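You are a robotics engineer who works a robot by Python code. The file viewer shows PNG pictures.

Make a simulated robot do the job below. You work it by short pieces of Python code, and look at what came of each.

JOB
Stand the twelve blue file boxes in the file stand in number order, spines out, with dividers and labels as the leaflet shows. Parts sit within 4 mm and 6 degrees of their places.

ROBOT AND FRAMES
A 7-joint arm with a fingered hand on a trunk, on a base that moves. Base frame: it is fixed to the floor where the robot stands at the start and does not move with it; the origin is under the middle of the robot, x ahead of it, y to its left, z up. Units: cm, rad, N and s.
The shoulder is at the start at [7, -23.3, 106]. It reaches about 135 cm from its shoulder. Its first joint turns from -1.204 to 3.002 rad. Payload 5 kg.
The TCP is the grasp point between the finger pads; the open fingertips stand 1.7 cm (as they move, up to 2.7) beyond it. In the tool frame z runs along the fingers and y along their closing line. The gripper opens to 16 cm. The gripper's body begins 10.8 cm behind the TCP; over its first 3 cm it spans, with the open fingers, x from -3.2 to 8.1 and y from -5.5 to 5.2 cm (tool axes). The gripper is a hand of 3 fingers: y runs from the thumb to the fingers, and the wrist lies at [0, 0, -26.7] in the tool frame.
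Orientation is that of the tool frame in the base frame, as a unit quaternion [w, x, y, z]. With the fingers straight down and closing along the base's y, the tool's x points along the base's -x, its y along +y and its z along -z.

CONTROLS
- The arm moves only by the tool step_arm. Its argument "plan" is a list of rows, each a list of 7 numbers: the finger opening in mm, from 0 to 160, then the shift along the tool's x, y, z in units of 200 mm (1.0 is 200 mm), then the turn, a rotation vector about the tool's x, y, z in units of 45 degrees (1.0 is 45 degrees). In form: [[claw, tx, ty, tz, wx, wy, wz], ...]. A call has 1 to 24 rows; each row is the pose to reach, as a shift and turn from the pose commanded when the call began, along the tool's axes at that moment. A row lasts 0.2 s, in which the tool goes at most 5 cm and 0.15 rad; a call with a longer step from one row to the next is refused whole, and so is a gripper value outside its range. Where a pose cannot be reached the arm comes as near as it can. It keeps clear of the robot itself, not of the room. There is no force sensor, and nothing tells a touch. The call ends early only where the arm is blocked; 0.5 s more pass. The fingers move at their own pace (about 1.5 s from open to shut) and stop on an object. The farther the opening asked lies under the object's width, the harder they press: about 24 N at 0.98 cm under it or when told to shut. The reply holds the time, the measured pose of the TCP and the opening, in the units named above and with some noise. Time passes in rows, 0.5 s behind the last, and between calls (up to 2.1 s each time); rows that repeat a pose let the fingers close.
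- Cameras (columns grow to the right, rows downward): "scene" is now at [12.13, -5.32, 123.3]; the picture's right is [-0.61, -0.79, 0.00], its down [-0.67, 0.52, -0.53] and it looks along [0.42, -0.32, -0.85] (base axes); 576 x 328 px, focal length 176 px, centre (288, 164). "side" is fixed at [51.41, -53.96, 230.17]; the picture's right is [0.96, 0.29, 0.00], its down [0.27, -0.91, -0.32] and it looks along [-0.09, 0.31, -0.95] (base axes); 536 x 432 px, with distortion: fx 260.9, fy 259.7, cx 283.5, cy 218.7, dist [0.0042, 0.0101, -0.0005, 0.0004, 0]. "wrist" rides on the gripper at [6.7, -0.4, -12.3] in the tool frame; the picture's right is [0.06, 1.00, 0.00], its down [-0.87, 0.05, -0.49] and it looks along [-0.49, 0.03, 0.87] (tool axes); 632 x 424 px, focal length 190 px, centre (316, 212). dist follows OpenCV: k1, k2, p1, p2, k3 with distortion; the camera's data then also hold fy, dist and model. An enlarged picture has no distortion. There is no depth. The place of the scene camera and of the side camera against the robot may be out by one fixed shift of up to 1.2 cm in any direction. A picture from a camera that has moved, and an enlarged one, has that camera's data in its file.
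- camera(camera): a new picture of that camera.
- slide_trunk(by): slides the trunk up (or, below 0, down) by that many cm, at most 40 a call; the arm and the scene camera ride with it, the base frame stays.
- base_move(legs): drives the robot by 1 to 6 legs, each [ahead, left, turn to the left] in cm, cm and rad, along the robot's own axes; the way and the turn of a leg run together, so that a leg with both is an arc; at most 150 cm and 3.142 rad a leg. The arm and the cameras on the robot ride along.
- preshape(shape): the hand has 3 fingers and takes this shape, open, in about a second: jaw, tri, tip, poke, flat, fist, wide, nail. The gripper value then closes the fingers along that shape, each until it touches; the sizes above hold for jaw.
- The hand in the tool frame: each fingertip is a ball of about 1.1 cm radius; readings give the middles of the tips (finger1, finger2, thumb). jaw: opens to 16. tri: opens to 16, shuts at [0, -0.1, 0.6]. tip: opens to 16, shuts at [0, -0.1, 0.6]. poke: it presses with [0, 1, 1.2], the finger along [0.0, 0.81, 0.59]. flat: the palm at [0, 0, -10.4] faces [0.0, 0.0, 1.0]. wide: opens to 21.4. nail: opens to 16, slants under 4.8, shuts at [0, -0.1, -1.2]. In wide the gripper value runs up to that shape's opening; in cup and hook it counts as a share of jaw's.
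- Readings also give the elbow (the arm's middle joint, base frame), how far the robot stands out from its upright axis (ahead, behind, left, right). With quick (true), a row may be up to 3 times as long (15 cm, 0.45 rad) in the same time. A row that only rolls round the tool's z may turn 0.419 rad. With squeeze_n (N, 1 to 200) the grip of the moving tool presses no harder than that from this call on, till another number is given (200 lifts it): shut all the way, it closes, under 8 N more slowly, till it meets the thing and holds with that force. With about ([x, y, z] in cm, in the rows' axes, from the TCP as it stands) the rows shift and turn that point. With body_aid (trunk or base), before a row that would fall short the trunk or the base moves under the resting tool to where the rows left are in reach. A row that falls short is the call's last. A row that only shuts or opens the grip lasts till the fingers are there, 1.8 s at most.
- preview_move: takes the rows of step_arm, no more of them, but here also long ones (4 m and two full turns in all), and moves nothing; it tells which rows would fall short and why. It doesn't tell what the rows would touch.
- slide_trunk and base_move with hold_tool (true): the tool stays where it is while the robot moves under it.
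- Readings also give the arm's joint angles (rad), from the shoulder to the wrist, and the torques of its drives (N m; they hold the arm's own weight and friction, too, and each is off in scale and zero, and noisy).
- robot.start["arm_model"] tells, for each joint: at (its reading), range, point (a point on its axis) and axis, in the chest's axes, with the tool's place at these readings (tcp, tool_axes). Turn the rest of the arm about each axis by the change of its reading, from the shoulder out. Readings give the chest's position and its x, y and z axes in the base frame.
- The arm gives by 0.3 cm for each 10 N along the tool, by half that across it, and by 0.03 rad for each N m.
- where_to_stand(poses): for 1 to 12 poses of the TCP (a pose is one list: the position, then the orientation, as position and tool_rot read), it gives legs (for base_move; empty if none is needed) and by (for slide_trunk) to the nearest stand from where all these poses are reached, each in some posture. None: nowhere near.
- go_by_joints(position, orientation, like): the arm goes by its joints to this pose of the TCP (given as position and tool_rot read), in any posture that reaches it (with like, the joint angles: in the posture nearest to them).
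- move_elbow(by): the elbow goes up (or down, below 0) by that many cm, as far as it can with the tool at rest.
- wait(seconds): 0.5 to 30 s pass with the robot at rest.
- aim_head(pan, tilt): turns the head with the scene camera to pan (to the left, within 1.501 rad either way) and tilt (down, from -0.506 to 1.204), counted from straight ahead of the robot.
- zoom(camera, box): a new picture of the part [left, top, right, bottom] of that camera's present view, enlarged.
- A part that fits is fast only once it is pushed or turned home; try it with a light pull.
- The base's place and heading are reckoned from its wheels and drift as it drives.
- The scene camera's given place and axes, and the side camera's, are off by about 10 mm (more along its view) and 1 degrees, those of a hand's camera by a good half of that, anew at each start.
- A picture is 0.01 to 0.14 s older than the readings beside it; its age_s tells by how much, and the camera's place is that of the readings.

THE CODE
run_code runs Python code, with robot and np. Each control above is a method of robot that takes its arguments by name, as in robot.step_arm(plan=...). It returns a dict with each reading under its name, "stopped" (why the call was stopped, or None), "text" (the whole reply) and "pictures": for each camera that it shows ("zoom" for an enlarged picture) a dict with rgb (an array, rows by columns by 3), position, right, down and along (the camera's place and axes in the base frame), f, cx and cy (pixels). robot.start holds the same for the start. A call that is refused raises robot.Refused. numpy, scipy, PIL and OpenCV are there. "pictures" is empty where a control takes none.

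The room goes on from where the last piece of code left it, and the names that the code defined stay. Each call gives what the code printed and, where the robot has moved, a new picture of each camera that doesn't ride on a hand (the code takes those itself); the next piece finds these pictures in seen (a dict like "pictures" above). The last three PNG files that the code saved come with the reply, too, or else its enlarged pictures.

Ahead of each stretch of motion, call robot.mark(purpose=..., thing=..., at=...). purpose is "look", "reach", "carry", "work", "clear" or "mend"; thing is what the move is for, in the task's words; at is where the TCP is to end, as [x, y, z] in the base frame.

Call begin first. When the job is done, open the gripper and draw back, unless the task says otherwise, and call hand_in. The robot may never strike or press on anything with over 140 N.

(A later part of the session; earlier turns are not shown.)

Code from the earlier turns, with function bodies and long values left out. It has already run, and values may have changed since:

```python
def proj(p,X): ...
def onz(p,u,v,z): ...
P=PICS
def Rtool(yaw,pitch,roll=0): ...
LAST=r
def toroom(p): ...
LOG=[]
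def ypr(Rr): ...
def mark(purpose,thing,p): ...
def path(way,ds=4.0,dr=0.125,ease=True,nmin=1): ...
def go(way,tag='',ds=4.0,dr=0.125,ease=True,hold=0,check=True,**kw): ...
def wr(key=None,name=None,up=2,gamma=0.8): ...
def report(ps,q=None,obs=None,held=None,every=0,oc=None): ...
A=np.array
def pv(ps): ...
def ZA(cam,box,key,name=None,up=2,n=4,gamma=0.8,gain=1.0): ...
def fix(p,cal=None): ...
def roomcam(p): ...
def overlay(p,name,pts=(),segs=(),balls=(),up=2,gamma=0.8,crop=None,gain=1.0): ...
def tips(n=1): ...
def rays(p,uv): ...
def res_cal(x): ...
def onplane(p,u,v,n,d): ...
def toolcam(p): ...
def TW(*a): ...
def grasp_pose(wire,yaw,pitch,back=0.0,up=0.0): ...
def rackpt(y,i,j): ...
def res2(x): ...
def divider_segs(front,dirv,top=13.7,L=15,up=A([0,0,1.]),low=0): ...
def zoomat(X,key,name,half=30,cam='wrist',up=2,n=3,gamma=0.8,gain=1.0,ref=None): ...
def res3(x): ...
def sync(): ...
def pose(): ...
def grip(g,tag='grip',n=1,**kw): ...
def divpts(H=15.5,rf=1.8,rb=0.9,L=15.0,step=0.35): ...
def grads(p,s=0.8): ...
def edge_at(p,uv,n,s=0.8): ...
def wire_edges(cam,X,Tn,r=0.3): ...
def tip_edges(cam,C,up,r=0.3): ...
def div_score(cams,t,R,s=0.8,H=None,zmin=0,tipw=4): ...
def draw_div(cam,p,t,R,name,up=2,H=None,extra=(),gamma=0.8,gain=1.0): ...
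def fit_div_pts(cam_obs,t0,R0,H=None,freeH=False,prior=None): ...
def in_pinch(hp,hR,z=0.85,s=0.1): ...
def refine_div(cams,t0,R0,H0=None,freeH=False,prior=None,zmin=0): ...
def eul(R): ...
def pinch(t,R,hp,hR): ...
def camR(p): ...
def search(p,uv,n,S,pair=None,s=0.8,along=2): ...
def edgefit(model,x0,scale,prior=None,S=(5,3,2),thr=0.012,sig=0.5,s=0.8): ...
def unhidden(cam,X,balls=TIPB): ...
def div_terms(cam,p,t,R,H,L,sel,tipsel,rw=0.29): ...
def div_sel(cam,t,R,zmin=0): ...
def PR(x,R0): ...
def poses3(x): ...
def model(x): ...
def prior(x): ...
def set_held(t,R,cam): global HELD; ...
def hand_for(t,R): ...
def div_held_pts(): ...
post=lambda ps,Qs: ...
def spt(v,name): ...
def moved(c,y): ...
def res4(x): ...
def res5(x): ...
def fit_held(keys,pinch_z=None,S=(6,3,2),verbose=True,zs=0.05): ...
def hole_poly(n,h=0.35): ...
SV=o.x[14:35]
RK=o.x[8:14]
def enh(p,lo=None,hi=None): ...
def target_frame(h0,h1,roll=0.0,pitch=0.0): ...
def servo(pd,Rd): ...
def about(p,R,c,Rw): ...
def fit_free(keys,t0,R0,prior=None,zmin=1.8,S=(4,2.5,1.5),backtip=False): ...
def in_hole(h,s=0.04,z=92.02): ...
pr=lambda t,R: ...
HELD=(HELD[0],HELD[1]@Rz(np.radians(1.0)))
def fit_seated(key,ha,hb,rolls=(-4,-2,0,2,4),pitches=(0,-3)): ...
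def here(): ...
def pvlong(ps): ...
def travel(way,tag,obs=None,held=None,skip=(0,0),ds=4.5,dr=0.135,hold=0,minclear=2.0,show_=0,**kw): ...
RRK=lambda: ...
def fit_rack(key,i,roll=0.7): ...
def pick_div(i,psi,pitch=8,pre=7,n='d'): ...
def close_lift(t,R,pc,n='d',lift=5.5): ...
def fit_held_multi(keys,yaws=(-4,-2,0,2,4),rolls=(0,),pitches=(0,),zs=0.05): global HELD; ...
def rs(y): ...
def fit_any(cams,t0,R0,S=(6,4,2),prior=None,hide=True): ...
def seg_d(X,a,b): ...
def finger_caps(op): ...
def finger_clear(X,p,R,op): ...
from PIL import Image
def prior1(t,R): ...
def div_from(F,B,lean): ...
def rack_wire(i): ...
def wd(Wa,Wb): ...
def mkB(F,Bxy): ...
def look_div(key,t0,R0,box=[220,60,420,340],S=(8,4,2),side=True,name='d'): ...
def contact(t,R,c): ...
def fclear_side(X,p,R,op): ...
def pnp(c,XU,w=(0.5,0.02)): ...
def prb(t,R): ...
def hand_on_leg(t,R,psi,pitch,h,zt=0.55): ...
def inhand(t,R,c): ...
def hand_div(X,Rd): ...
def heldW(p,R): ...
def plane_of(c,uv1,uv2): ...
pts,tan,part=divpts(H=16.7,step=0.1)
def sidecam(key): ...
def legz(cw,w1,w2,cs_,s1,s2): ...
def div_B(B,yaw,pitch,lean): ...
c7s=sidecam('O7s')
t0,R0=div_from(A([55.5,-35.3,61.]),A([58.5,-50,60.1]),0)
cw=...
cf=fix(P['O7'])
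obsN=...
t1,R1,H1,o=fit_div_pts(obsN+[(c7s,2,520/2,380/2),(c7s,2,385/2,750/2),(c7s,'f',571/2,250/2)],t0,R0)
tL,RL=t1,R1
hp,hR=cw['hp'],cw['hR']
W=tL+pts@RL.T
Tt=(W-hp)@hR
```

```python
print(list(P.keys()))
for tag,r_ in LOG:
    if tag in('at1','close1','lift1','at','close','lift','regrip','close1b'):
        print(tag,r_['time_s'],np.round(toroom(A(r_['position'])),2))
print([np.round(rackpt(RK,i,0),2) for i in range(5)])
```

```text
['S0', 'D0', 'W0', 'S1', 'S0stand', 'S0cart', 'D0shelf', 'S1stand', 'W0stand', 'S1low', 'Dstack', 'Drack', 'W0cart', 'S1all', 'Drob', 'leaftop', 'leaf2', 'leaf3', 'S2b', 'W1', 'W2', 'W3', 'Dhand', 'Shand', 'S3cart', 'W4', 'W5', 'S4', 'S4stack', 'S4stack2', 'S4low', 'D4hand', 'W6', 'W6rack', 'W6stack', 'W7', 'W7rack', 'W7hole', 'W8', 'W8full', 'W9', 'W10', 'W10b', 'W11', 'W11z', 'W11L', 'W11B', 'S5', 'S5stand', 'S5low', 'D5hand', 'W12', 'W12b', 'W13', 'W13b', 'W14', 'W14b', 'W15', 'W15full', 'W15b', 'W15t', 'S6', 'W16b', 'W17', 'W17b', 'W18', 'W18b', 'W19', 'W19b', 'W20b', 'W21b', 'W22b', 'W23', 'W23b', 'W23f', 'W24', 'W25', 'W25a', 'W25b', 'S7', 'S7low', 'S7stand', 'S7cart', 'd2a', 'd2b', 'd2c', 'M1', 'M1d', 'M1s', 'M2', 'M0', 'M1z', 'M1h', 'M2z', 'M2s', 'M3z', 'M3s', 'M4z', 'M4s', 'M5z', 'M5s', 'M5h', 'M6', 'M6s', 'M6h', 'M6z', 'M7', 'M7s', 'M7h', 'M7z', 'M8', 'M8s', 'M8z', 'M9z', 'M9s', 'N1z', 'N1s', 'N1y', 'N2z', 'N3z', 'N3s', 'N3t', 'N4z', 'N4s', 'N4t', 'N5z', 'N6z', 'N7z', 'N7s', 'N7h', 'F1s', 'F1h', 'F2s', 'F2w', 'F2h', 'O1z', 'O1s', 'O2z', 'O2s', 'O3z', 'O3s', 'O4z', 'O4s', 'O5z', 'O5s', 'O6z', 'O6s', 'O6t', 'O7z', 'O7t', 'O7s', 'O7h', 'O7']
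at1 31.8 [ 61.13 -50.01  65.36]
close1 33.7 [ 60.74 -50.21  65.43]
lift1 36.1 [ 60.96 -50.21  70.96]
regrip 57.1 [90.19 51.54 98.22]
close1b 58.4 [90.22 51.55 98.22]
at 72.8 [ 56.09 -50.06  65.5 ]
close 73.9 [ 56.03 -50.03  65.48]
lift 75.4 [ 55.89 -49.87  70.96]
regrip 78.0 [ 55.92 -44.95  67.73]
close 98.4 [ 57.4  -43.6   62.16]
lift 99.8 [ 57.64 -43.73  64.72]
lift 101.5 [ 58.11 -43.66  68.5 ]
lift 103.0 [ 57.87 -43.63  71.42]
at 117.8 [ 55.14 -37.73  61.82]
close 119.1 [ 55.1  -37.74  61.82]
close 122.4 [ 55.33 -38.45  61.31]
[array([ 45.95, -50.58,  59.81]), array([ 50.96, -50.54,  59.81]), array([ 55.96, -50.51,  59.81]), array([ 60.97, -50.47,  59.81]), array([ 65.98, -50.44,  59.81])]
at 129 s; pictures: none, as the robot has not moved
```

```python
def montage(keys,name,cols=2,gamma=0.75,scale=1):
    ims=[enh_(P[k]['rgb'],gamma) for k in keys]
    h=max(i.shape[0] for i in ims); w=max(i.shape[1] for i in ims); rows=(len(ims)+cols-1)//cols
    M=np.zeros((rows*h,cols*w,3),np.uint8)
    for n,i in enumerate(ims): M[(n//cols)*h:(n//cols)*h+i.shape[0],(n%cols)*w:(n%cols)*w+i.shape[1]]=i
    im=Image.fromarray(M)
    if scale!=1: im=im.resize((int(im.width*scale),int(im.height*scale)),Image.LANCZOS)
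    im.save(name)
def enh_(a,g): return (255*(np.clip(A(a,float)/255,0,1)**g)).astype(np.uint8)
for k in ['W7','W8','W9','W10','W10b','d2a','d2b','d2c']:
    c=fix(P[k]); print(k,round(P[k]['f']),np.round(c['hp'],2),ypr(c['hR']))
montage(['W8','W9','W10','d2a','d2b','d2c'],'mont.png',cols=3)
```

```text
W7 190 [ 62.49 -42.78  67.88] [-102.11   12.1     0.29]
W8 474 [ 61.14 -50.02  65.35] [-101.94   11.84   -0.24]
W9 322 [ 60.82 -50.05  65.37] [-101.76   12.14   -0.09]
W10 322 [ 60.94 -50.02  70.92] [-101.98   12.07   -0.27]
W10b 575 [ 60.94 -50.02  70.92] [-101.98   12.07   -0.27]
d2a 288 [ 56.28 -50.15  65.44] [-102.02    8.     -0.13]
d2b 288 [ 56.15 -49.94  71.05] [-101.83    8.02   -0.15]
d2c 537 [ 56.15 -49.94  71.05] [-101.83    8.02   -0.15]
at 129 s; pictures: mont.png
```

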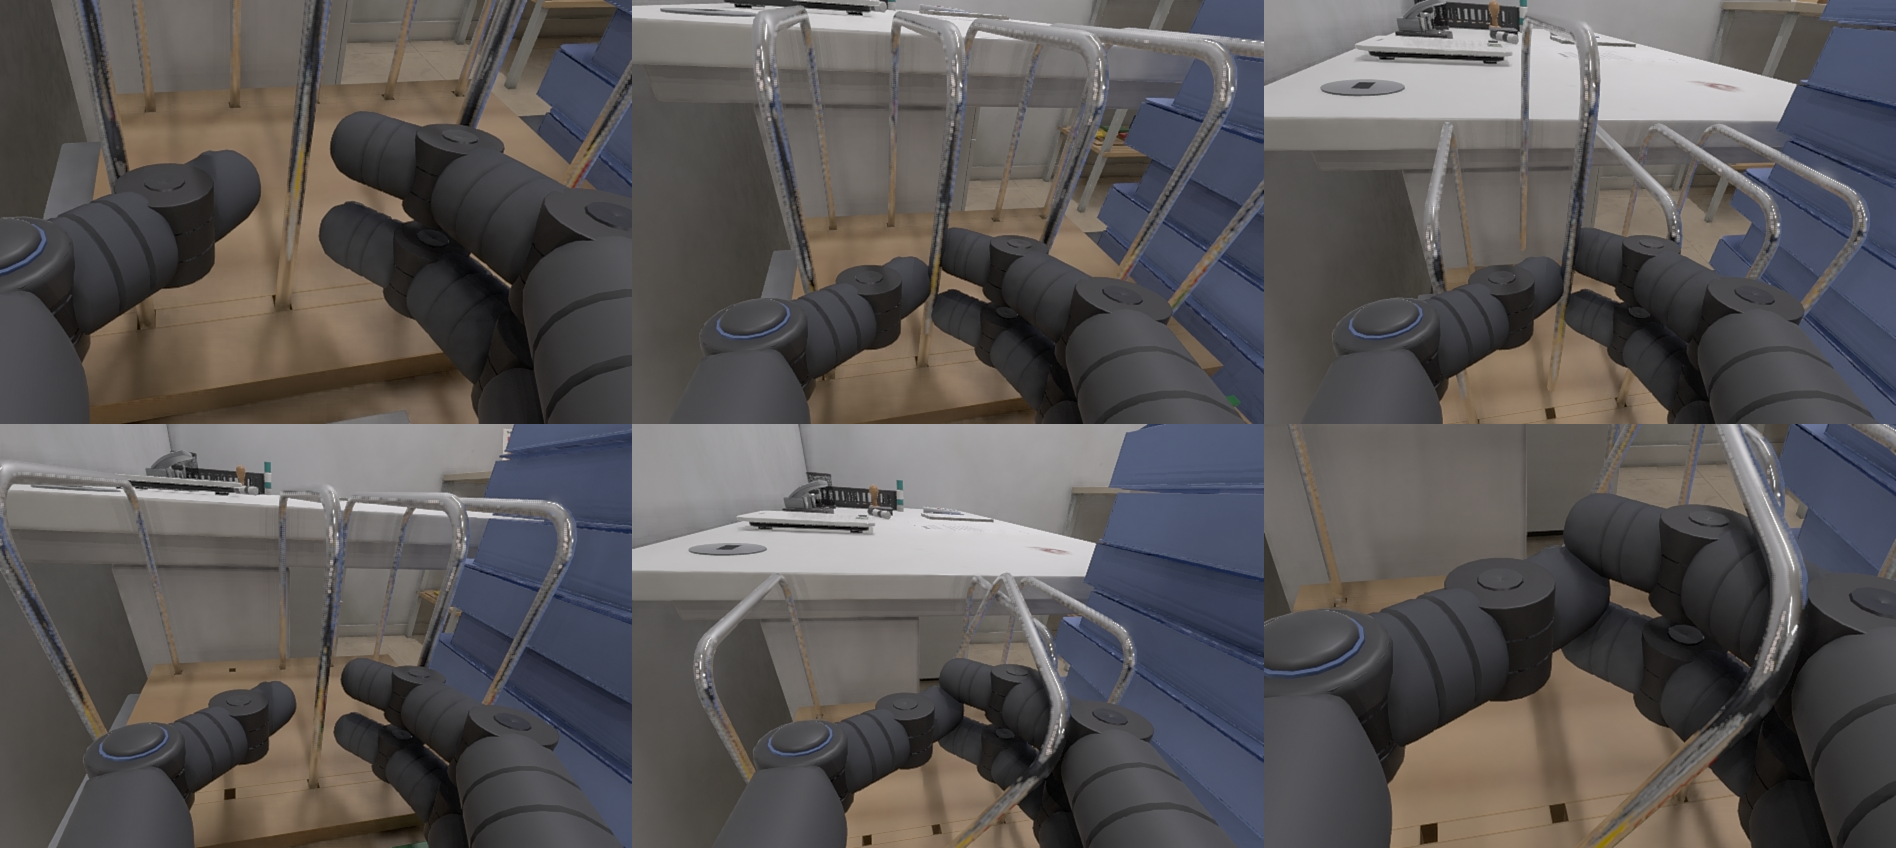

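```python
for tag,r_ in LOG:
    print('%-9s'%tag,r_['time_s'],np.round(r_['joint angles'],2),np.round(r_['joint torques'],2))
```

```text
tilt      9.6 [ 2.39  1.07 -1.87  2.03 -0.8   0.52  1.37] [ 22.83 -26.36  12.34  -8.42   2.36  -0.49  -0.14]
way       13.5 [ 1.88  1.28 -1.88  1.97  0.01 -0.41  2.61] [ 24.21 -12.55  18.27  -2.49   3.16  -0.2   -0.36]
elbow     19.1 [ 1.55  1.29 -1.48  1.97 -0.08 -0.41  2.55] [24.04  3.56 17.67 -1.2   3.22 -0.25 -0.03]
elbow down 21.1 [ 1.28  1.18 -1.01  1.78 -0.51 -0.27  2.84] [28.56 14.92 18.18  0.53  3.19 -0.29 -0.2 ]
reach1    24.7 [ 0.39  0.84 -0.41  2.06  1.45 -0.84  1.68] [19.15 39.01 11.67  6.62 -0.85  1.04  0.2 ]
reach2    28.3 [ 0.55  0.25  0.64  1.72  1.21 -0.42  0.81] [25.42 27.8  -8.56 12.39 -1.95  0.91 -0.18]
pre1      30.4 [1.01 0.51 1.   0.61 1.26 0.38 1.39] [ 32.67  27.95 -11.43   9.93  -0.4    1.37  -0.06]
at1       31.8 [1.03 0.64 1.09 0.41 1.19 0.47 1.44] [ 30.64  30.94 -11.55   9.38  -0.38   1.42  -0.32]
close1    33.7 [1.01 0.62 1.07 0.46 1.19 0.42 1.43] [ 30.09  33.83 -10.55  11.69   0.57   1.9   -0.07]
lift1     36.1 [1.01 0.59 1.01 0.61 1.2  0.33 1.32] [ 31.07  31.48 -11.6   11.25  -0.84   1.33  -0.19]
carry1    41.4 [ 0.84 -0.21  0.14  1.95  1.2  -0.66  0.33] [35.17 -1.6  -9.63  7.31 -2.89  0.4  -0.38]
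carry1    43.2 [ 1.01 -0.26  0.03  1.54  1.23 -0.59  0.52] [39.89 -5.73 -8.56  9.53 -2.66  0.79 -0.06]
head      44.8 [ 1.01 -0.26  0.03  1.54  1.23 -0.59  0.52] [41.97 -5.54 -9.41  8.61 -2.57  0.57 -0.27]
hover1    46.8 [ 1.15 -0.14  0.17  1.06  0.93 -0.54  0.88] [46.16  0.23 -7.81 13.91 -1.96  1.06 -0.12]
align1    48.1 [ 1.09 -0.14  0.18  1.13  0.84 -0.55  0.9 ] [46.19 -0.35 -8.7  13.45 -1.75  1.21 -0.11]
insert1   49.5 [ 1.07 -0.14  0.18  1.13  0.83 -0.52  0.92] [40.04 -1.26 -8.46  9.34 -0.58 -0.22 -0.12]
pull1     51.0 [ 1.08 -0.14  0.19  1.13  0.83 -0.53  0.91] [45.66 -0.62 -8.42 12.75 -2.    1.1  -0.19]
press1    52.4 [ 1.06 -0.14  0.19  1.12  0.8  -0.51  0.93] [38.07 -7.17 -9.27 11.14  0.14 -0.8  -0.1 ]
mend1     53.2 [ 1.05 -0.13  0.18  1.13  0.79 -0.53  0.94] [42.16 -4.37 -8.94 12.29 -0.93  0.1  -0.07]
mend2     54.4 [ 1.11 -0.13  0.2   1.07  0.86 -0.6   0.88] [45.57  0.43 -8.48 12.7  -1.27  0.68 -0.3 ]
open      55.4 [ 1.11 -0.13  0.2   1.07  0.87 -0.6   0.88] [45.   -0.48 -9.14 14.43 -1.59  1.03 -0.15]
regrip    57.1 [ 0.96 -0.14  0.2   1.24  0.64 -0.46  1.01] [45.23 -0.18 -9.18 13.17 -1.61  1.01 -0.15]
close1b   58.4 [ 0.96 -0.14  0.2   1.24  0.64 -0.46  1.01] [42.64 -1.29 -8.31 13.43 -1.32  1.   -0.2 ]
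swing1    59.8 [ 1.02 -0.16  0.18  1.14  0.79 -0.36  1.  ] [45.63 -2.16 -9.32 13.22 -1.74  1.18  0.08]
swing2    60.8 [ 1.06 -0.17  0.19  1.08  0.86 -0.33  0.99] [46.42 -1.77 -8.76 12.65 -1.53  1.06  0.17]
swing3    61.6 [ 1.08 -0.18  0.19  1.06  0.89 -0.32  0.99] [45.03 -2.62 -9.74 13.54 -1.79  1.01 -0.18]
seat1     62.7 [ 1.11 -0.18  0.2   1.01  0.93 -0.32  0.97] [ 45.96  -1.88 -10.28  12.32  -1.75   1.07  -0.16]
open1     63.9 [ 1.11 -0.18  0.2   1.01  0.93 -0.31  0.97] [46.38 -2.39 -8.57 12.71 -1.48  1.03 -0.06]
back1     65.1 [ 1.06 -0.23  0.14  1.17  1.02 -0.36  0.87] [44.52 -4.03 -8.86 10.9  -1.8   0.98 -0.18]
toRack2   70.4 [0.85 0.09 0.97 1.3  1.23 0.39 1.09] [ 31.44  18.71 -14.75  10.04  -1.35   0.81  -0.17]
at        72.8 [0.9  0.48 1.18 0.8  1.05 0.44 1.24] [ 28.84  33.11 -12.43  12.24  -0.87   0.94  -0.36]
close     73.9 [0.9  0.48 1.18 0.8  1.05 0.43 1.24] [ 30.49  32.76 -12.33  10.61  -0.68   0.9   -0.13]
lift      75.4 [0.9  0.47 1.11 0.92 1.08 0.35 1.17] [ 30.45  33.55 -12.8   11.55  -1.04   1.13  -0.14]
regrip    78.0 [0.86 0.33 1.17 1.1  0.95 0.32 1.42] [ 30.77  30.47 -15.2   11.39  -1.27   1.21  -0.17]
raise     80.2 [0.92 0.41 1.13 1.   0.97 0.31 1.29] [ 31.08  30.77 -15.66  11.41  -1.51   1.25  -0.28]
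raise2    81.6 [0.89 0.43 1.09 1.01 0.95 0.24 1.18] [ 29.4   32.34 -15.29  11.8   -1.5    1.06  -0.23]
slide     84.8 [0.84 0.36 1.07 1.08 0.97 0.21 1.17] [ 30.19  32.53 -12.65  13.02  -1.31   1.32  -0.15]
laydown   89.5 [1.36 0.44 1.56 1.13 0.92 0.24 2.16] [ 33.08  12.24 -20.46   3.34  -1.55   0.5   -0.19]
laydown2  91.9 [1.52 0.66 1.71 0.98 1.2  0.16 2.05] [ 28.89   5.12 -17.97  -0.37  -0.61  -0.07  -0.21]
release   93.6 [1.56 0.76 1.75 0.87 1.23 0.19 1.99] [ 27.06   1.42 -17.64  -1.55  -0.61  -0.11  -0.14]
setdown   95.2 [1.53 0.78 1.78 0.84 1.22 0.19 2.  ] [ 26.02   4.35 -15.29  -1.62  -0.55  -0.05  -0.19]
topinch   97.1 [1.56 0.69 1.79 0.94 1.15 0.17 2.11] [ 27.68   2.89 -17.89  -2.77  -0.65  -0.19  -0.2 ]
close     98.4 [1.56 0.69 1.79 0.94 1.15 0.17 2.11] [ 27.1    1.51 -17.83  -1.62  -0.34  -0.19  -0.26]
lift      99.8 [1.6  0.69 1.76 0.94 1.17 0.19 2.1 ] [ 28.29  -0.76 -17.73  -3.12  -0.43  -0.11  -0.29]
lift      101.5 [1.66 0.69 1.72 0.94 1.2  0.22 2.1 ] [ 27.09  -4.23 -18.36  -2.62  -0.79  -0.13  -0.21]
lift      103.0 [1.7  0.68 1.68 0.96 1.22 0.24 2.09] [ 29.09  -6.97 -16.5   -3.39  -0.54   0.    -0.07]
tighten   103.6 [1.7  0.68 1.68 0.96 1.22 0.24 2.09] [ 27.86  -6.55 -16.96  -2.58  -0.57  -0.18  -0.1 ]
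upright   108.1 [0.96 0.2  0.99 1.33 1.08 0.38 0.82] [ 37.2   22.   -16.32  10.23  -1.68   0.89  -0.18]
nail      109.0 [0.96 0.2  0.99 1.33 1.08 0.38 0.82] [ 35.32  20.64 -16.36  10.25  -1.88   0.74  -0.16]
nail14    112.3 [0.96 0.2  0.99 1.33 1.08 0.38 0.82] [ 34.62  20.87 -15.51   9.5   -1.9    0.88  -0.26]
jaw       113.2 [0.96 0.2  0.99 1.33 1.08 0.38 0.82] [ 33.86  20.05 -15.33   8.59  -1.67   0.75  -0.17]
pre       116.7 [ 1.12  0.11  1.53  1.55  0.67 -0.15  2.06] [ 31.85  14.08 -19.89   6.97  -2.07   0.4   -0.2 ]
at        117.8 [ 1.11  0.14  1.54  1.51  0.66 -0.15  2.07] [ 32.49  16.85 -20.63   7.22  -2.24   0.31  -0.25]
close     119.1 [ 1.11  0.14  1.54  1.51  0.66 -0.15  2.07] [ 31.9   16.86 -22.1    6.58  -2.4    0.23  -0.22]
deeper    120.8 [ 1.1   0.14  1.54  1.5   0.66 -0.15  2.07] [ 32.84  15.45 -19.74   7.59  -2.16   0.18  -0.1 ]
deeper    121.3 [ 1.1   0.15  1.55  1.49  0.65 -0.14  2.08] [ 31.84  18.57 -20.07   6.46  -1.76   0.46  -0.28]
close     122.4 [ 1.1   0.15  1.55  1.49  0.65 -0.15  2.08] [ 31.85  18.2  -20.9    6.16  -2.22   0.34  -0.17]
up1       125.6 [1.21 0.39 1.28 1.03 1.21 0.39 1.43] [ 33.15  18.09 -18.64   6.37  -1.36   1.02  -0.14]
up2       127.3 [1.05 0.37 1.16 0.97 1.2  0.5  1.13] [ 33.81  26.22 -16.24   9.27  -1.2    1.38  -0.2 ]
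liftoff   128.8 [1.07 0.36 1.13 1.   1.2  0.49 1.08] [ 34.13  24.36 -15.91   9.66  -1.51   1.4    0.08]
at 129 s; pictures: none, as the robot has not moved
```

```python
ch=roomcam(P['O7h'])
ch2,o=pnp(ch,[(rackpt(RK,4,0),(611/2,401/2)),(rackpt(RK,3,0),(682/2,464/2)),(rackpt(RK,2,0),(764/2,534/2)),(rackpt(RK,1,0),(855/2,610/2)),(rackpt(RK,4,1),(889/2,421/2))],w=(2,0.02)); print(np.round(o.x,3),np.round(o.fun,1))
print('back tip',onz(ch2,693/2,501/2,60.05))
for uv in [(527,373),(640,490),(775,630)]: print('edge',onz(ch2,uv[0]/2,uv[1]/2,59.81))
for uv in [(103,430),(400,660)]: print('edge side',onz(c7s,uv[0]/2,uv[1]/2,59.81))
obsA=[(cf,'f',701/2,695/2),(cw,0,764/2,820/2),(cw,0,790/2,660/2),(cw,2,700/2,452/2),(cw,2,540/2,322/2),(cw,3,497/2,340/2),(cw,3,517/2,440/2),(c7s,2,520/2,380/2),(c7s,2,385/2,750/2),(ch2,'b',694/2,500/2),(ch2,'f',478/2,505/2),(ch2,3,795/2,300/2),(ch2,0,540/2,355/2),(ch2,2,780/2,240/2)]
t1,R1,H1,o=fit_div_pts(obsA,t0,R0); print(np.round(o.fun,1))
tL,RL=t1,R1
print(np.round(t1,2),eul(R1),np.round(t1+R1@A([15,0,0]),2))
W=tL+pts@RL.T; Tt=(W-hp)@hR
for k in range(152,206,6): print(np.round(pts[k],1),np.round(W[k],1),np.round(Tt[k],2))
draw_div(cw,P['O7z'],tL,RL,'dw.png')
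```

```text
[-2.32 -0.21  0.23 -0.    0.01  0.01] [-0.6 -0.1  0.6 -0.1  0.2 -0.3 -0.   0.5 -0.2 -0.1 -1.2 -0.1  0.1 -0.1  0.3  0.5]
back tip [ 57.74 -48.34  60.05]
edge [ 67.99 -47.35  59.81]
edge [ 58.55 -46.38  59.81]
edge [ 49.21 -45.42  59.81]
edge side [ 43.67 -47.53  59.81]
edge side [ 56.61 -47.57  59.81]
[ 3.7  1.1 -1.2 -4.4 -2.3  9.9  3.5  2.5  8.1 -5.8 -9.6 -0.6  1.6 -2.7 -1.9  4.4 -6.8 -2.9  8.1 -3.3 -0.6  0.4  0.3 -0.2  0.2  0.2  0. ]
[ 53.76 -34.05  61.93] [-74.36   7.26  -3.49] [ 57.77 -48.38  60.04]
[ 1.1  0.  16.6] [ 55.6 -36.8  78.2] [ 1.16  1.68 -3.51]
[ 2.4  0.  16.7] [ 55.9 -38.1  78.2] [ 1.38  0.93 -2.46]
[ 3.3  0.  16.7] [ 56.2 -39.   78.1] [ 1.44  0.42 -1.71]
[ 4.2  0.  16.7] [ 56.4 -39.8  77.9] [ 1.49 -0.09 -0.97]
[ 5.1  0.  16.7] [ 56.7 -40.7  77.8] [ 1.55 -0.6  -0.23]
[ 6.   0.  16.7] [ 56.9 -41.5  77.7] [ 1.61 -1.1   0.51]
[ 6.9  0.  16.7] [ 57.2 -42.4  77.6] [ 1.66 -1.61  1.25]
[ 7.8  0.  16.7] [ 57.4 -43.3  77.5] [ 1.72 -2.12  1.99]
[ 8.7  0.  16.7] [ 57.6 -44.1  77.4] [ 1.77 -2.63  2.73]
at 129 s; pictures: dw.png
```

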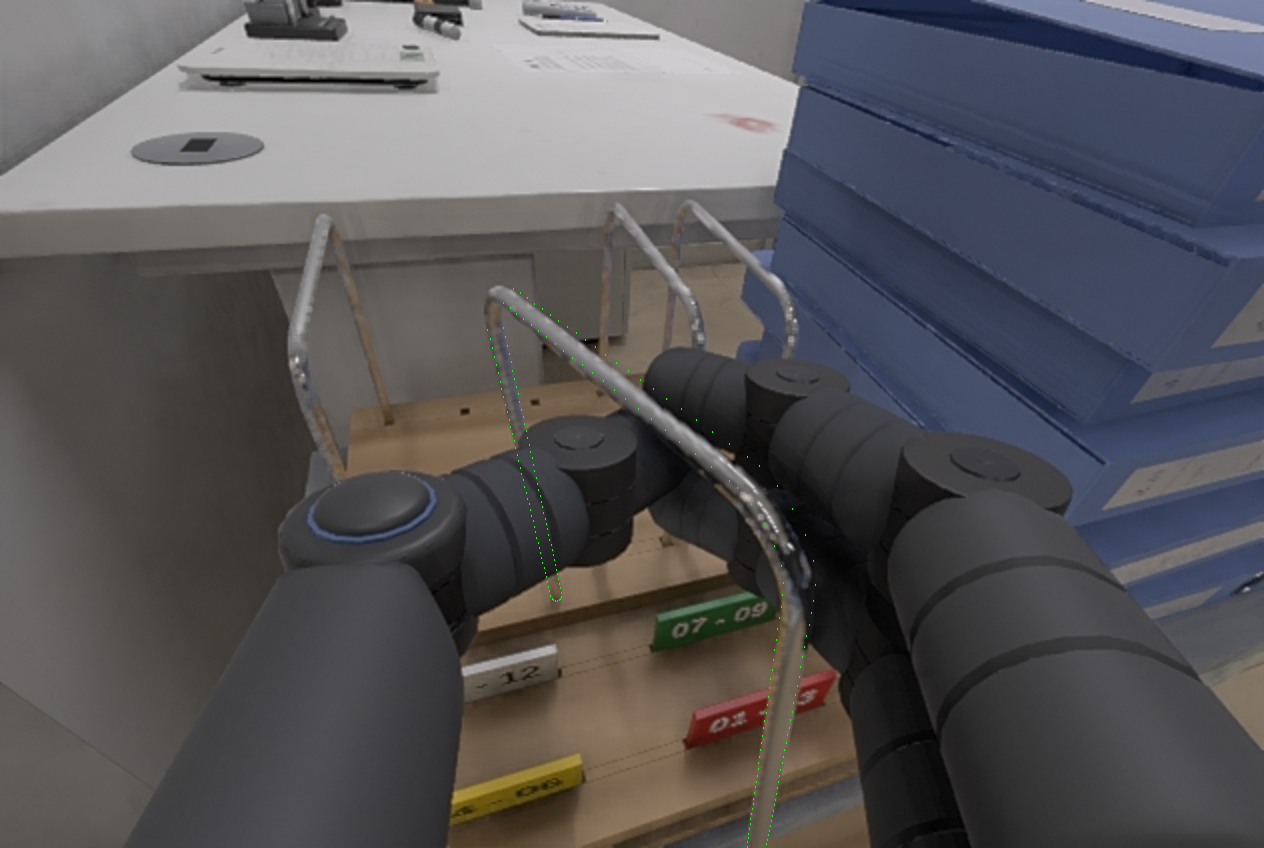

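```python
Np=A([1.5,-0.5,-0.35])
g0,p0,R0=here(); dH=cw['hp']-p0
print(hp+hR@Np)
way=[]
for N,yp in [((55.95,-38.1,77.1),(-109,13,1)),((55.5,-37.6,75.95),(-108,14,6)),((55.45,-38.8,75.75),(-107,15,10)),((55.5,-40.45,75.7),(-107,15,12))]:
    R=Rtool(*yp); way.append((0,A(N)-R@Np-dH,R))
mark('mend','divider',way[-1][1])
r=go(way,'centre',ds=0.6,dr=0.04,squeeze_n=14)
ZA('wrist',[170,100,450,400],'O8z','o8.png'); ZA('side',[235,275,295,323],'O8s','o8s.png'); ZA('scene',[425,190,505,262],'O8h','o8h.png')
```

```text
[ 56.62 -40.52  77.8 ]
centre t 132.0 stop None room [ 55.07 -40.31  74.16] ypr [-106.87   14.99   12.09] open 0.0 q [1.05 0.32 1.18 1.1  1.13 0.44 1.24] el [30. 19. 81.] zc 105.83
   model [1.06 0.33 1.2  1.07 1.12 0.46 1.25]
at 132 s; pictures: scene, side, o8.png, o8s.png, o8h.png
```

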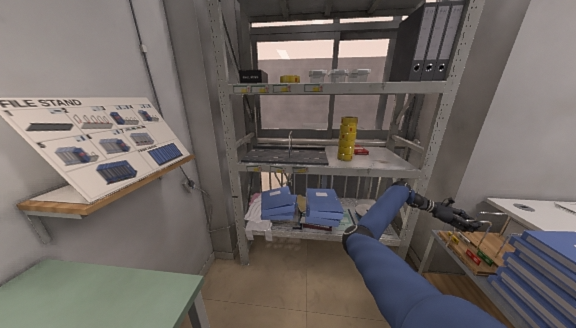

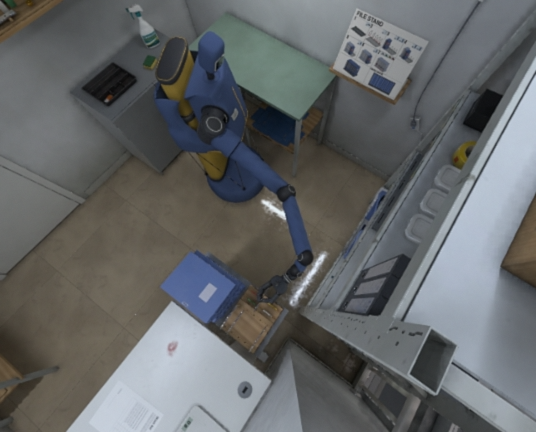

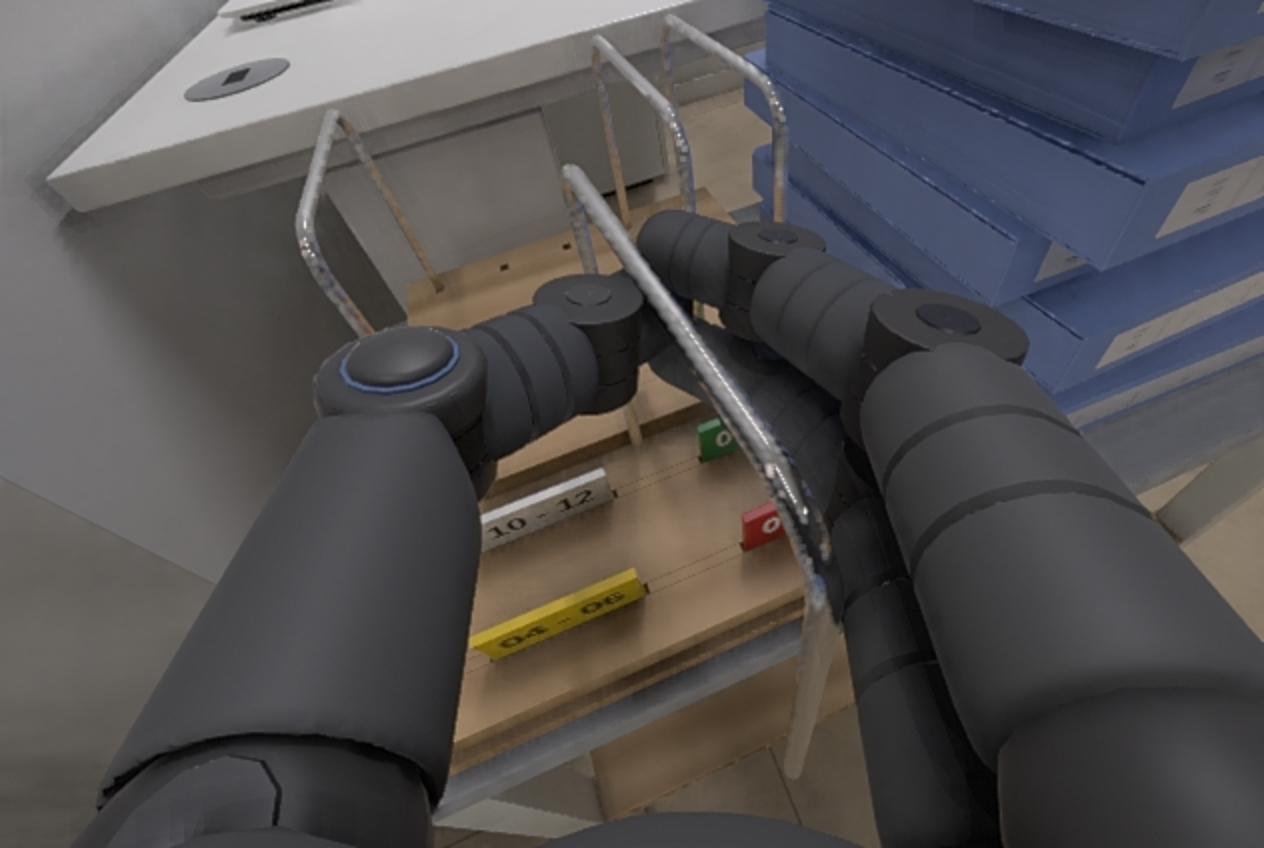

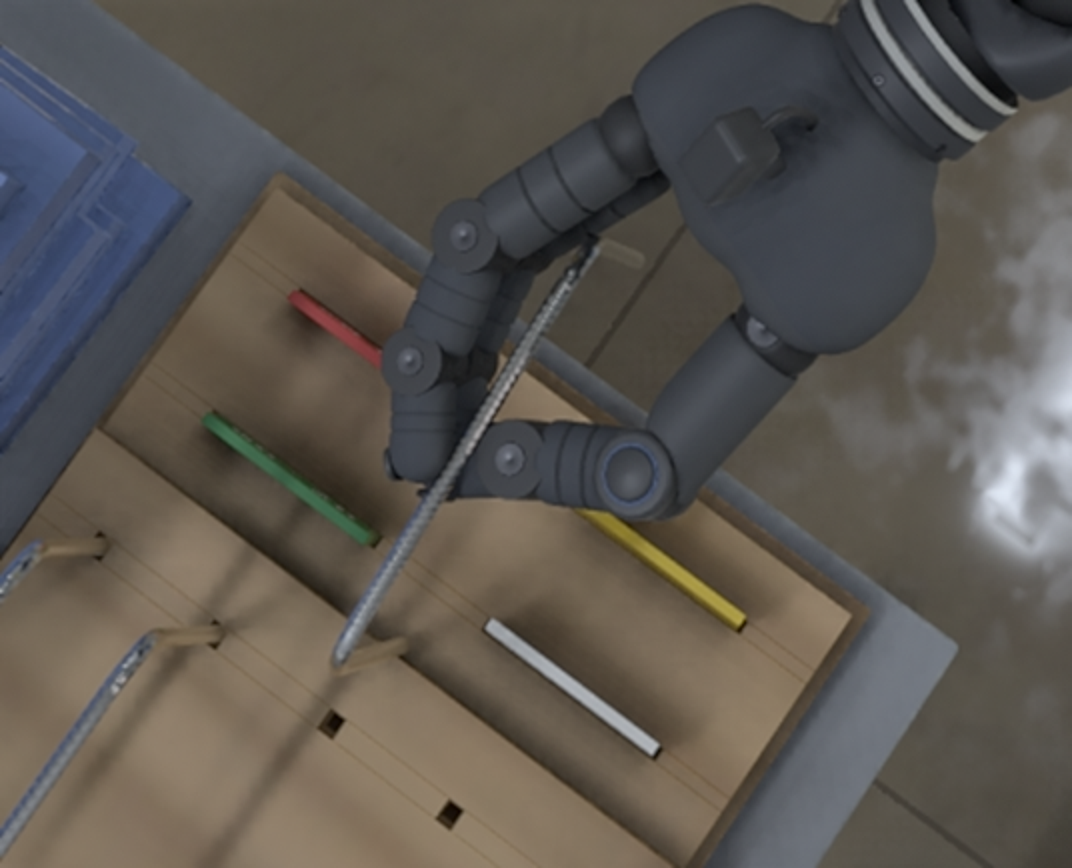

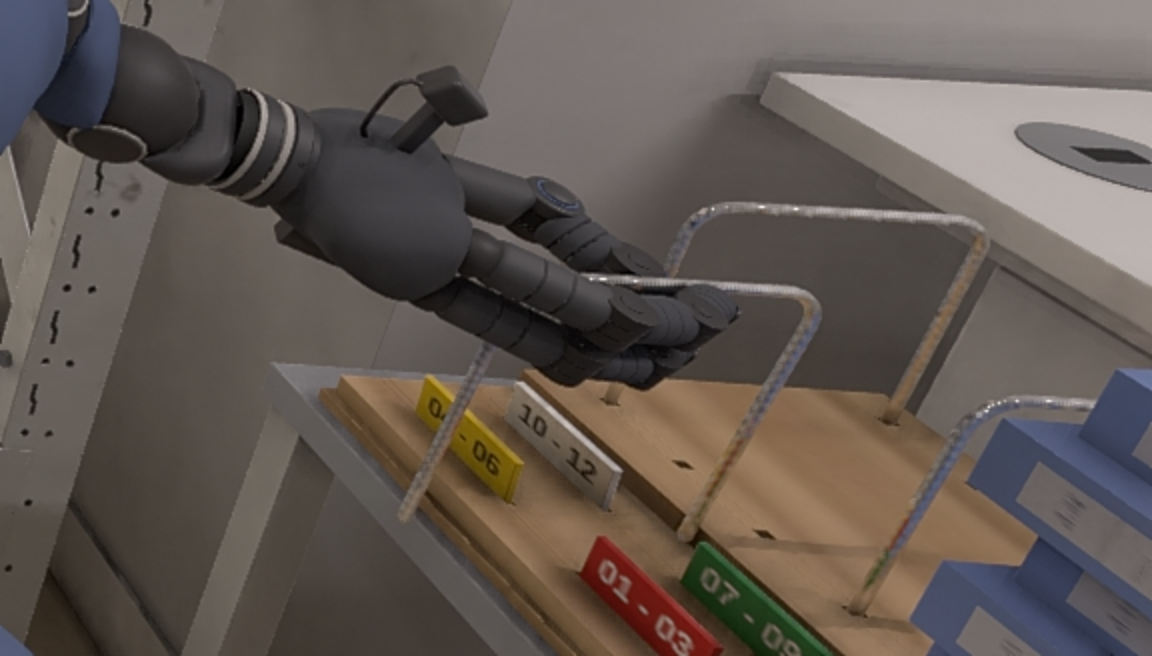

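```python
g0,p0,R0=here()
mark('mend','divider',p0+A([0,0.5,4.5]))
r=go([(0,p0+A([0,0.5,4.5]),R0)],'hang',ds=0.8,squeeze_n=14)
ZA('wrist',[170,100,450,400],'O9z','o9.png'); ZA('side',[235,275,295,323],'O9s','o9s.png'); ZA('scene',[425,185,505,257],'O9h','o9h.png')
```

```text
hang t 133.7 stop None room [ 55.29 -39.8   78.66] ypr [-107.07   14.94   12.03] open 0.0 q [1.08 0.31 1.14 1.15 1.14 0.43 1.18] el [31. 21. 83.] zc 105.84
   model [1.08 0.32 1.15 1.12 1.15 0.44 1.19]
at 134 s; pictures: scene, side, o9.png, o9s.png, o9h.png
```

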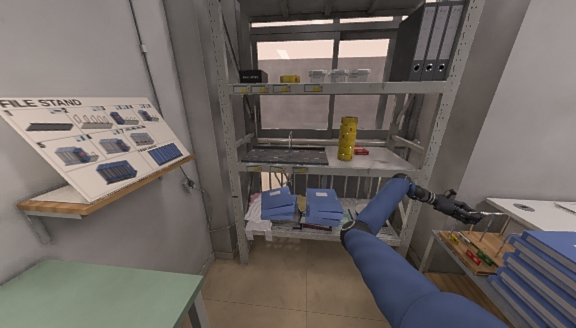

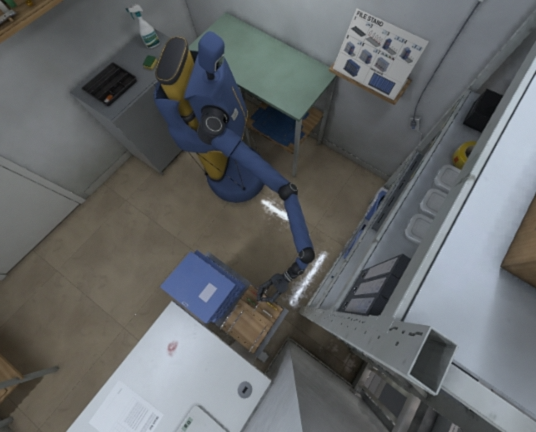

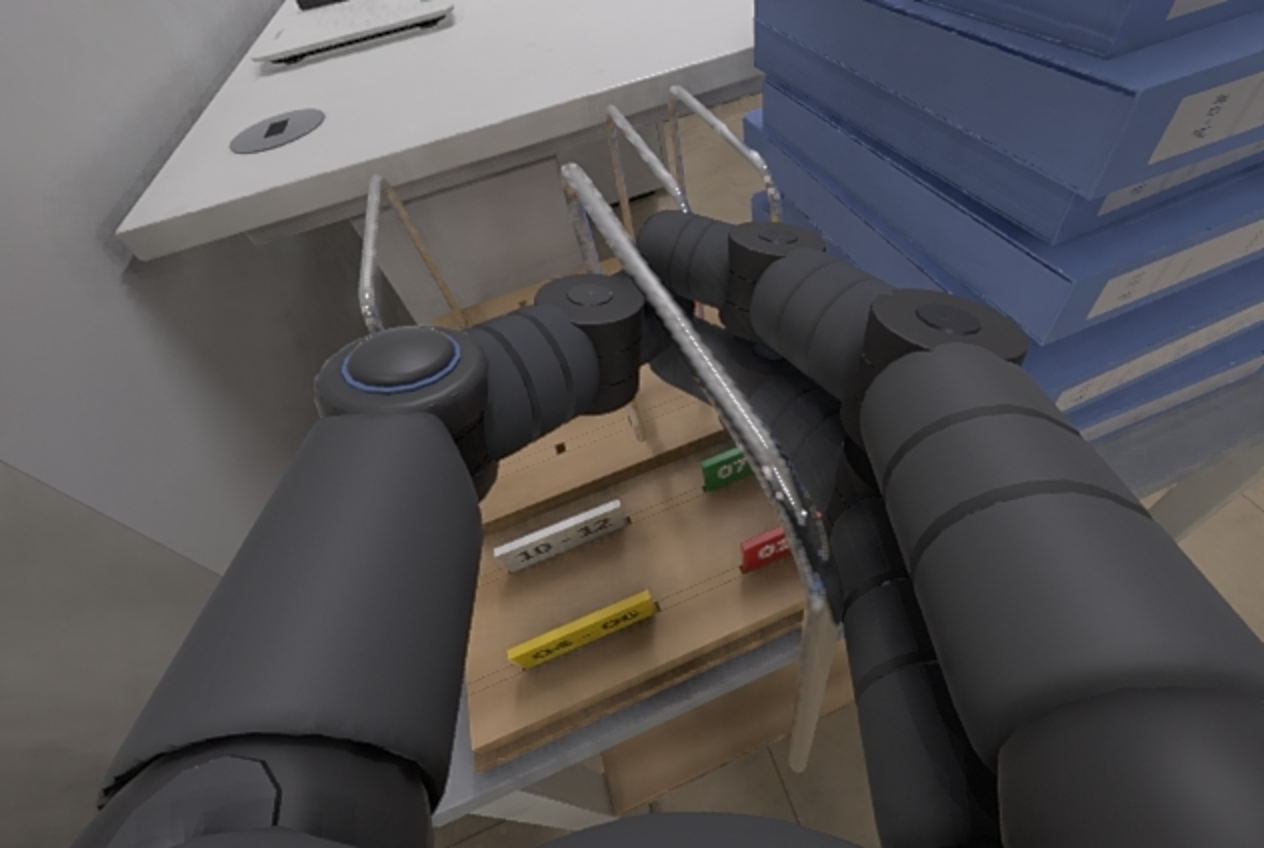

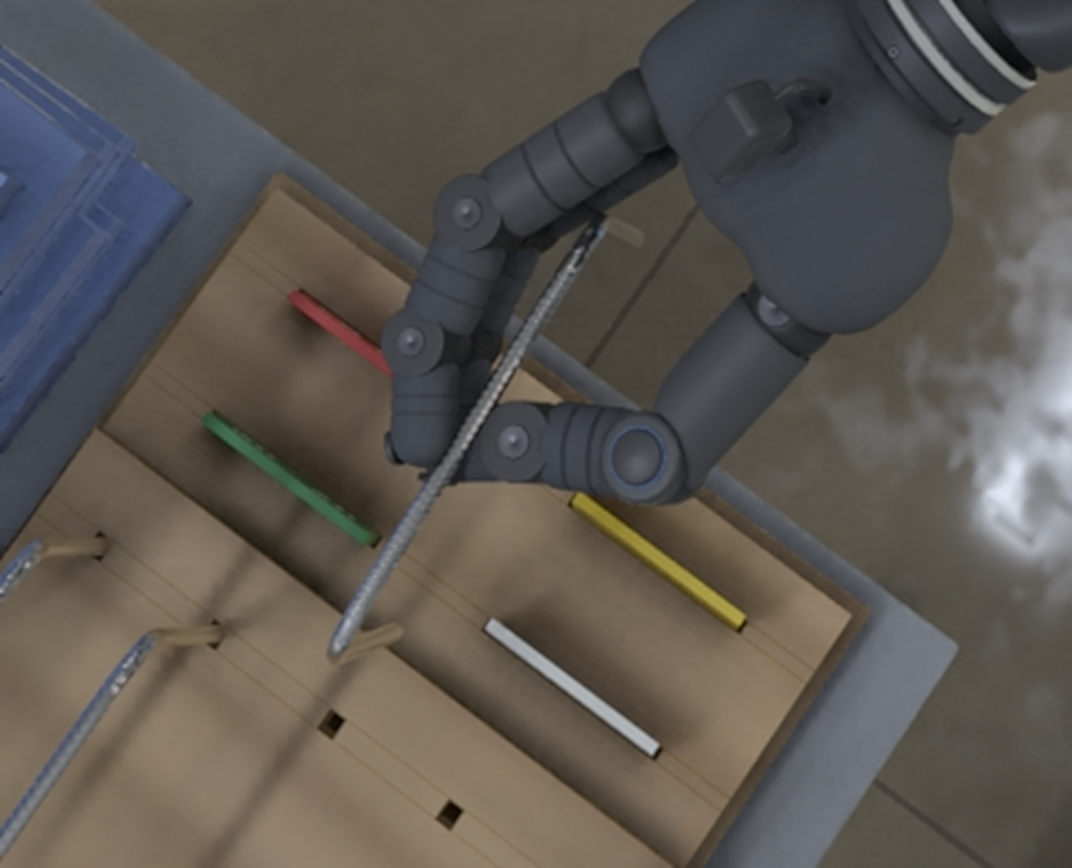

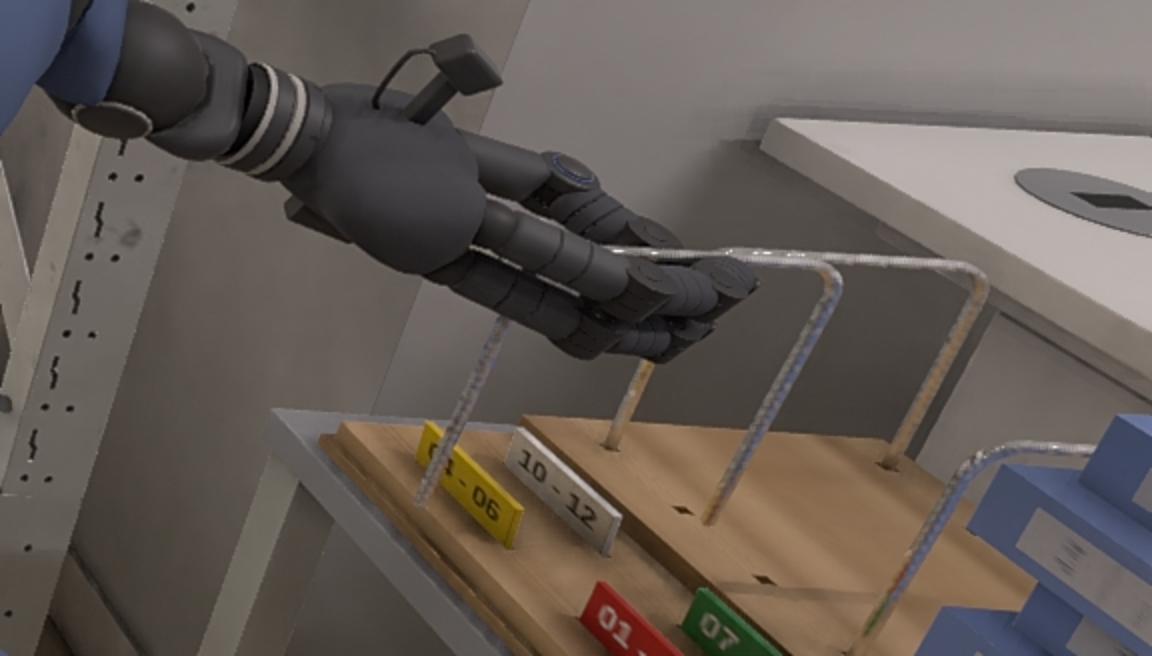

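```python
cw=fix(P['O9z']); c9s=sidecam('O9s')
ch=roomcam(P['O9h']); ch2,o=pnp(ch,[(rackpt(RK,4,0),(611/2,447/2)),(rackpt(RK,3,0),(683/2,510/2)),(rackpt(RK,2,0),(764/2,580/2)),(rackpt(RK,4,1),(889/2,467/2))],w=(2,0.02))
print([np.round(A(proj(cw,rackpt(RK,i,0))).ravel()[:2]*2,1) for i in (2,3)])
obsW=[(cw,'f',798/2,762/2),(cw,0,812/2,660/2),(cw,2,740/2,422/2),(cw,2,600/2,211/2),(cw,3,587/2,250/2),(cw,'b',640/2,434/2)]
obsS=[(c9s,2,560/2,288/2),(c9s,2,370/2,595/2),(c9s,'f',637/2,238/2),(c9s,'b',395/2,633/2)]
obsH=[(ch2,'f',424/2,497/2),(ch2,'b',710/2,518/2),(ch2,0,490/2,350/2),(ch2,3,815/2,325/2),(ch2,2,790/2,259/2)]
t0,R0=div_from(A([55,-32.5,63.6]),A([56.5,-47,63.2]),0)
for nm,ob_ in [('w',obsW),('ws',obsW+obsS),('wsh',obsW+obsS+obsH)]:
    t1,R1,H1,o=fit_div_pts(ob_,t0,R0); print(nm,np.round(t1,2),eul(R1),np.round(t1+R1@A([15,0,0]),2),np.round(o.fun,1))
tL,RL=t1,R1; set_held(tL,RL,cw)
hp,hR=cw['hp'],cw['hR']; W=tL+pts@RL.T; Tt=(W-hp)@hR
for k in list(range(120,150,8))+list(range(152,216,6)): print(np.round(pts[k],1),np.round(Tt[k],2))
draw_div(cw,P['O9z'],tL,RL,'dw.png')
print(ypr(hR),ypr(RL.T@hR)); print([np.round(spt(SV,'H%d0'%i),2) for i in range(5)] if True else 0)
```

```text
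[array([632.3, 419.3]), array([557.6, 447.6])]
w [ 55.15 -31.69  63.99] [-86.71   1.59  -0.02] [ 56.01 -46.66  63.57] [ 1.4 -0.6 -0.1  0.7  1.2 -0.5 -1.5 -1.6  0.3 -0.2  0.1  0.3  0.1  0.   0.  -0.2  0. ]
ws [ 55.18 -31.74  63.86] [-86.56   1.46   0.32] [ 56.08 -46.71  63.48] [ 3.4 -2.5 -0.1  1.3  2.6  0.2 -1.2  2.   0.9 -0.7 -1.4 -1.  -1.4 -0.9  0.1 -4.   1.7  0.1  0.1  0.3  0.1  0.  -0.  -0.1  0. ]
wsh [ 55.21 -31.7   64.09] [-86.6    1.79   0.28] [ 56.1  -46.66  63.62] [ 3.7 -1.1 -0.2 -0.7  3.9  1.1 -2.8  2.6 -0.9  0.5 -2.6 -2.  -0.7  1.7  0.1 -3.5  3.6 -0.  -1.   4.  -5.5 -0.5 -1.6  1.5  2.6  4.7 -3.3  0.1  0.3  0.2  0.
  0.  -0.1  0. ]
[ 0.   0.  12.1] [-3.68  3.03 -6.43]
[ 0.   0.  12.9] [-2.92  2.86 -6.62]
[ 0.   0.  13.7] [-2.16  2.69 -6.8 ]
[ 0.   0.  14.5] [-1.4   2.52 -6.98]
[ 1.1  0.  16.6] [ 0.7   1.67 -6.46]
[ 2.4  0.  16.7] [ 1.02  1.14 -5.3 ]
[ 3.3  0.  16.7] [ 1.14  0.8  -4.47]
[ 4.2  0.  16.7] [ 1.26  0.45 -3.65]
[ 5.1  0.  16.7] [ 1.38  0.11 -2.83]
[ 6.   0.  16.7] [ 1.51 -0.24 -2.01]
[ 6.9  0.  16.7] [ 1.63 -0.58 -1.18]
[ 7.8  0.  16.7] [ 1.75 -0.93 -0.36]
[ 8.7  0.  16.7] [ 1.87 -1.27  0.46]
[ 9.6  0.  16.7] [ 1.99 -1.62  1.28]
[10.5  0.  16.7] [ 2.12 -1.96  2.1 ]
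[-106.9    15.03   12.06] [-20.2   13.25  12.43]
[array([91.55, 27.43, 92.02]), array([90.84, 81.43, 92.02]), array([91.05, 65.44, 92.02]), array([91.24, 51.41, 92.02]), array([91.39, 39.43, 92.02])]
at 134 s; pictures: dw.png
```

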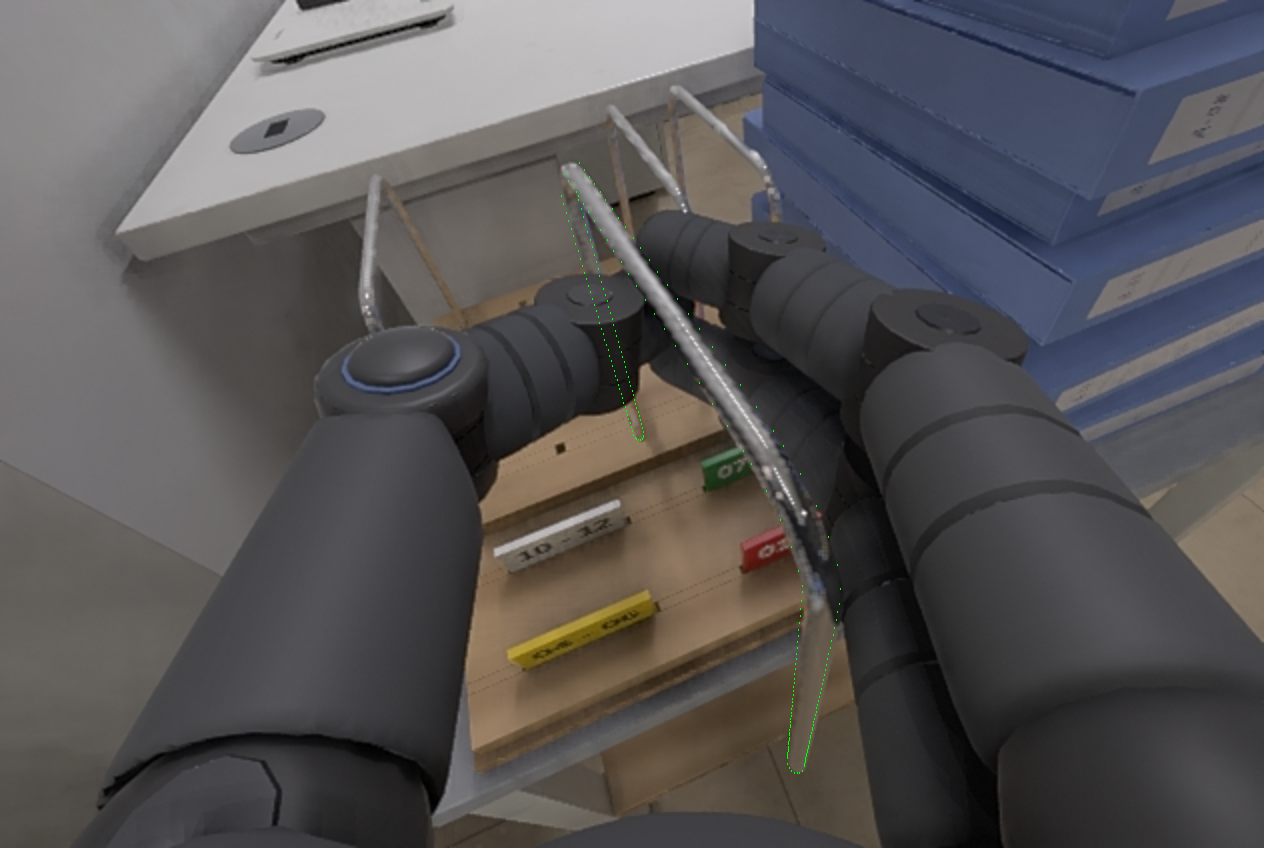

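```python
def hang_hand(h0,h1,up,pit=15,rol=12):
    # hand pose that puts the held divider's tips `up` above the holes
    hp_,hR_=here()[1]*0,None
    d=A(h1)-A(h0); yaw=np.degrees(np.arctan2(d[1],d[0]))
    R=Rtool(0,pit,rol); dy=eul(R@HELD[1])[0]
    R=Rtool(yaw-dy,pit,rol); mid=R@(HELD[0]+HELD[1]@A([7.5,0,0]))
    return (A(h0)+A(h1))/2+A([0,0,up])-mid,R
h0,h1=spt(SV,'H50'),spt(SV,'H51')
ph,Rh=hang_hand(h0,h1,3.0); print(ph,ypr(Rh))
g0,p0,R0=here()
way=[(0,A([56.5,-30,87]),Rtool(-97,15,12)),(0,A([62,-4,103]),Rtool(-63,15,12)),(0,A([72,20,111]),Rtool(-33,15,12)),(0,ph+A([-12,1.0,0.7]),Rh)]
ps=path([here()]+way,ds=4.6,dr=0.1)
print(len(ps)); held=(HELD[0]+pts[::20]@HELD[1].T)
report(ps,held=held,every=4); pv(ps[:24])
print(np.round([np.linalg.norm(b[1]-a[1]) for a,b in zip([here()]+ps,ps)],1))
```

```text
[ 99.55  27.01 109.77] [-19.56  15.    12.  ]
21
rows 21 q_end [ 1.25 -0.2   0.59  1.37  0.91 -0.49  0.61] minmarg [1.72 0.1  1.45 0.69 0.33 1.52 1.86] err 0.008 body 6.7 arm 11.5 mid hand 3.7 rack [0, 24]
    [ 55. -38.  80.] [-105.   15.   12.] [1.08 0.29 1.12 1.18 1.14 0.41 1.15] [31. 22. 82.]
    [ 57. -24.  91.] [-89.  15.  12.] [1.05 0.06 0.91 1.56 1.11 0.18 0.82] [27. 34. 80.]
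    [ 61.  -9. 101.] [-69.  15.  12.] [ 1.08 -0.12  0.74  1.78  1.1  -0.02  0.56] [24. 44. 82.]
    [ 65.   7. 108.] [-50.  15.  12.] [ 1.13 -0.25  0.61  1.82  1.12 -0.18  0.4 ] [20. 51. 85.]
    [ 74.  22. 111.] [-30.  15.  12.] [ 1.18 -0.29  0.56  1.68  1.09 -0.39  0.41] [20. 54. 88.]
    [ 88.  28. 110.] [-20.  15.  12.] [ 1.25 -0.2   0.59  1.37  0.91 -0.49  0.61] [24. 50. 91.]
[2.3 4.5 4.5 4.5 4.5 4.5 4.5 4.5 4.5 4.5 4.5 4.5 4.5 4.5 4.5 4.5 4.4 4.5 4.5 3.6 1.8]
at 134 s; pictures: scene, side
```

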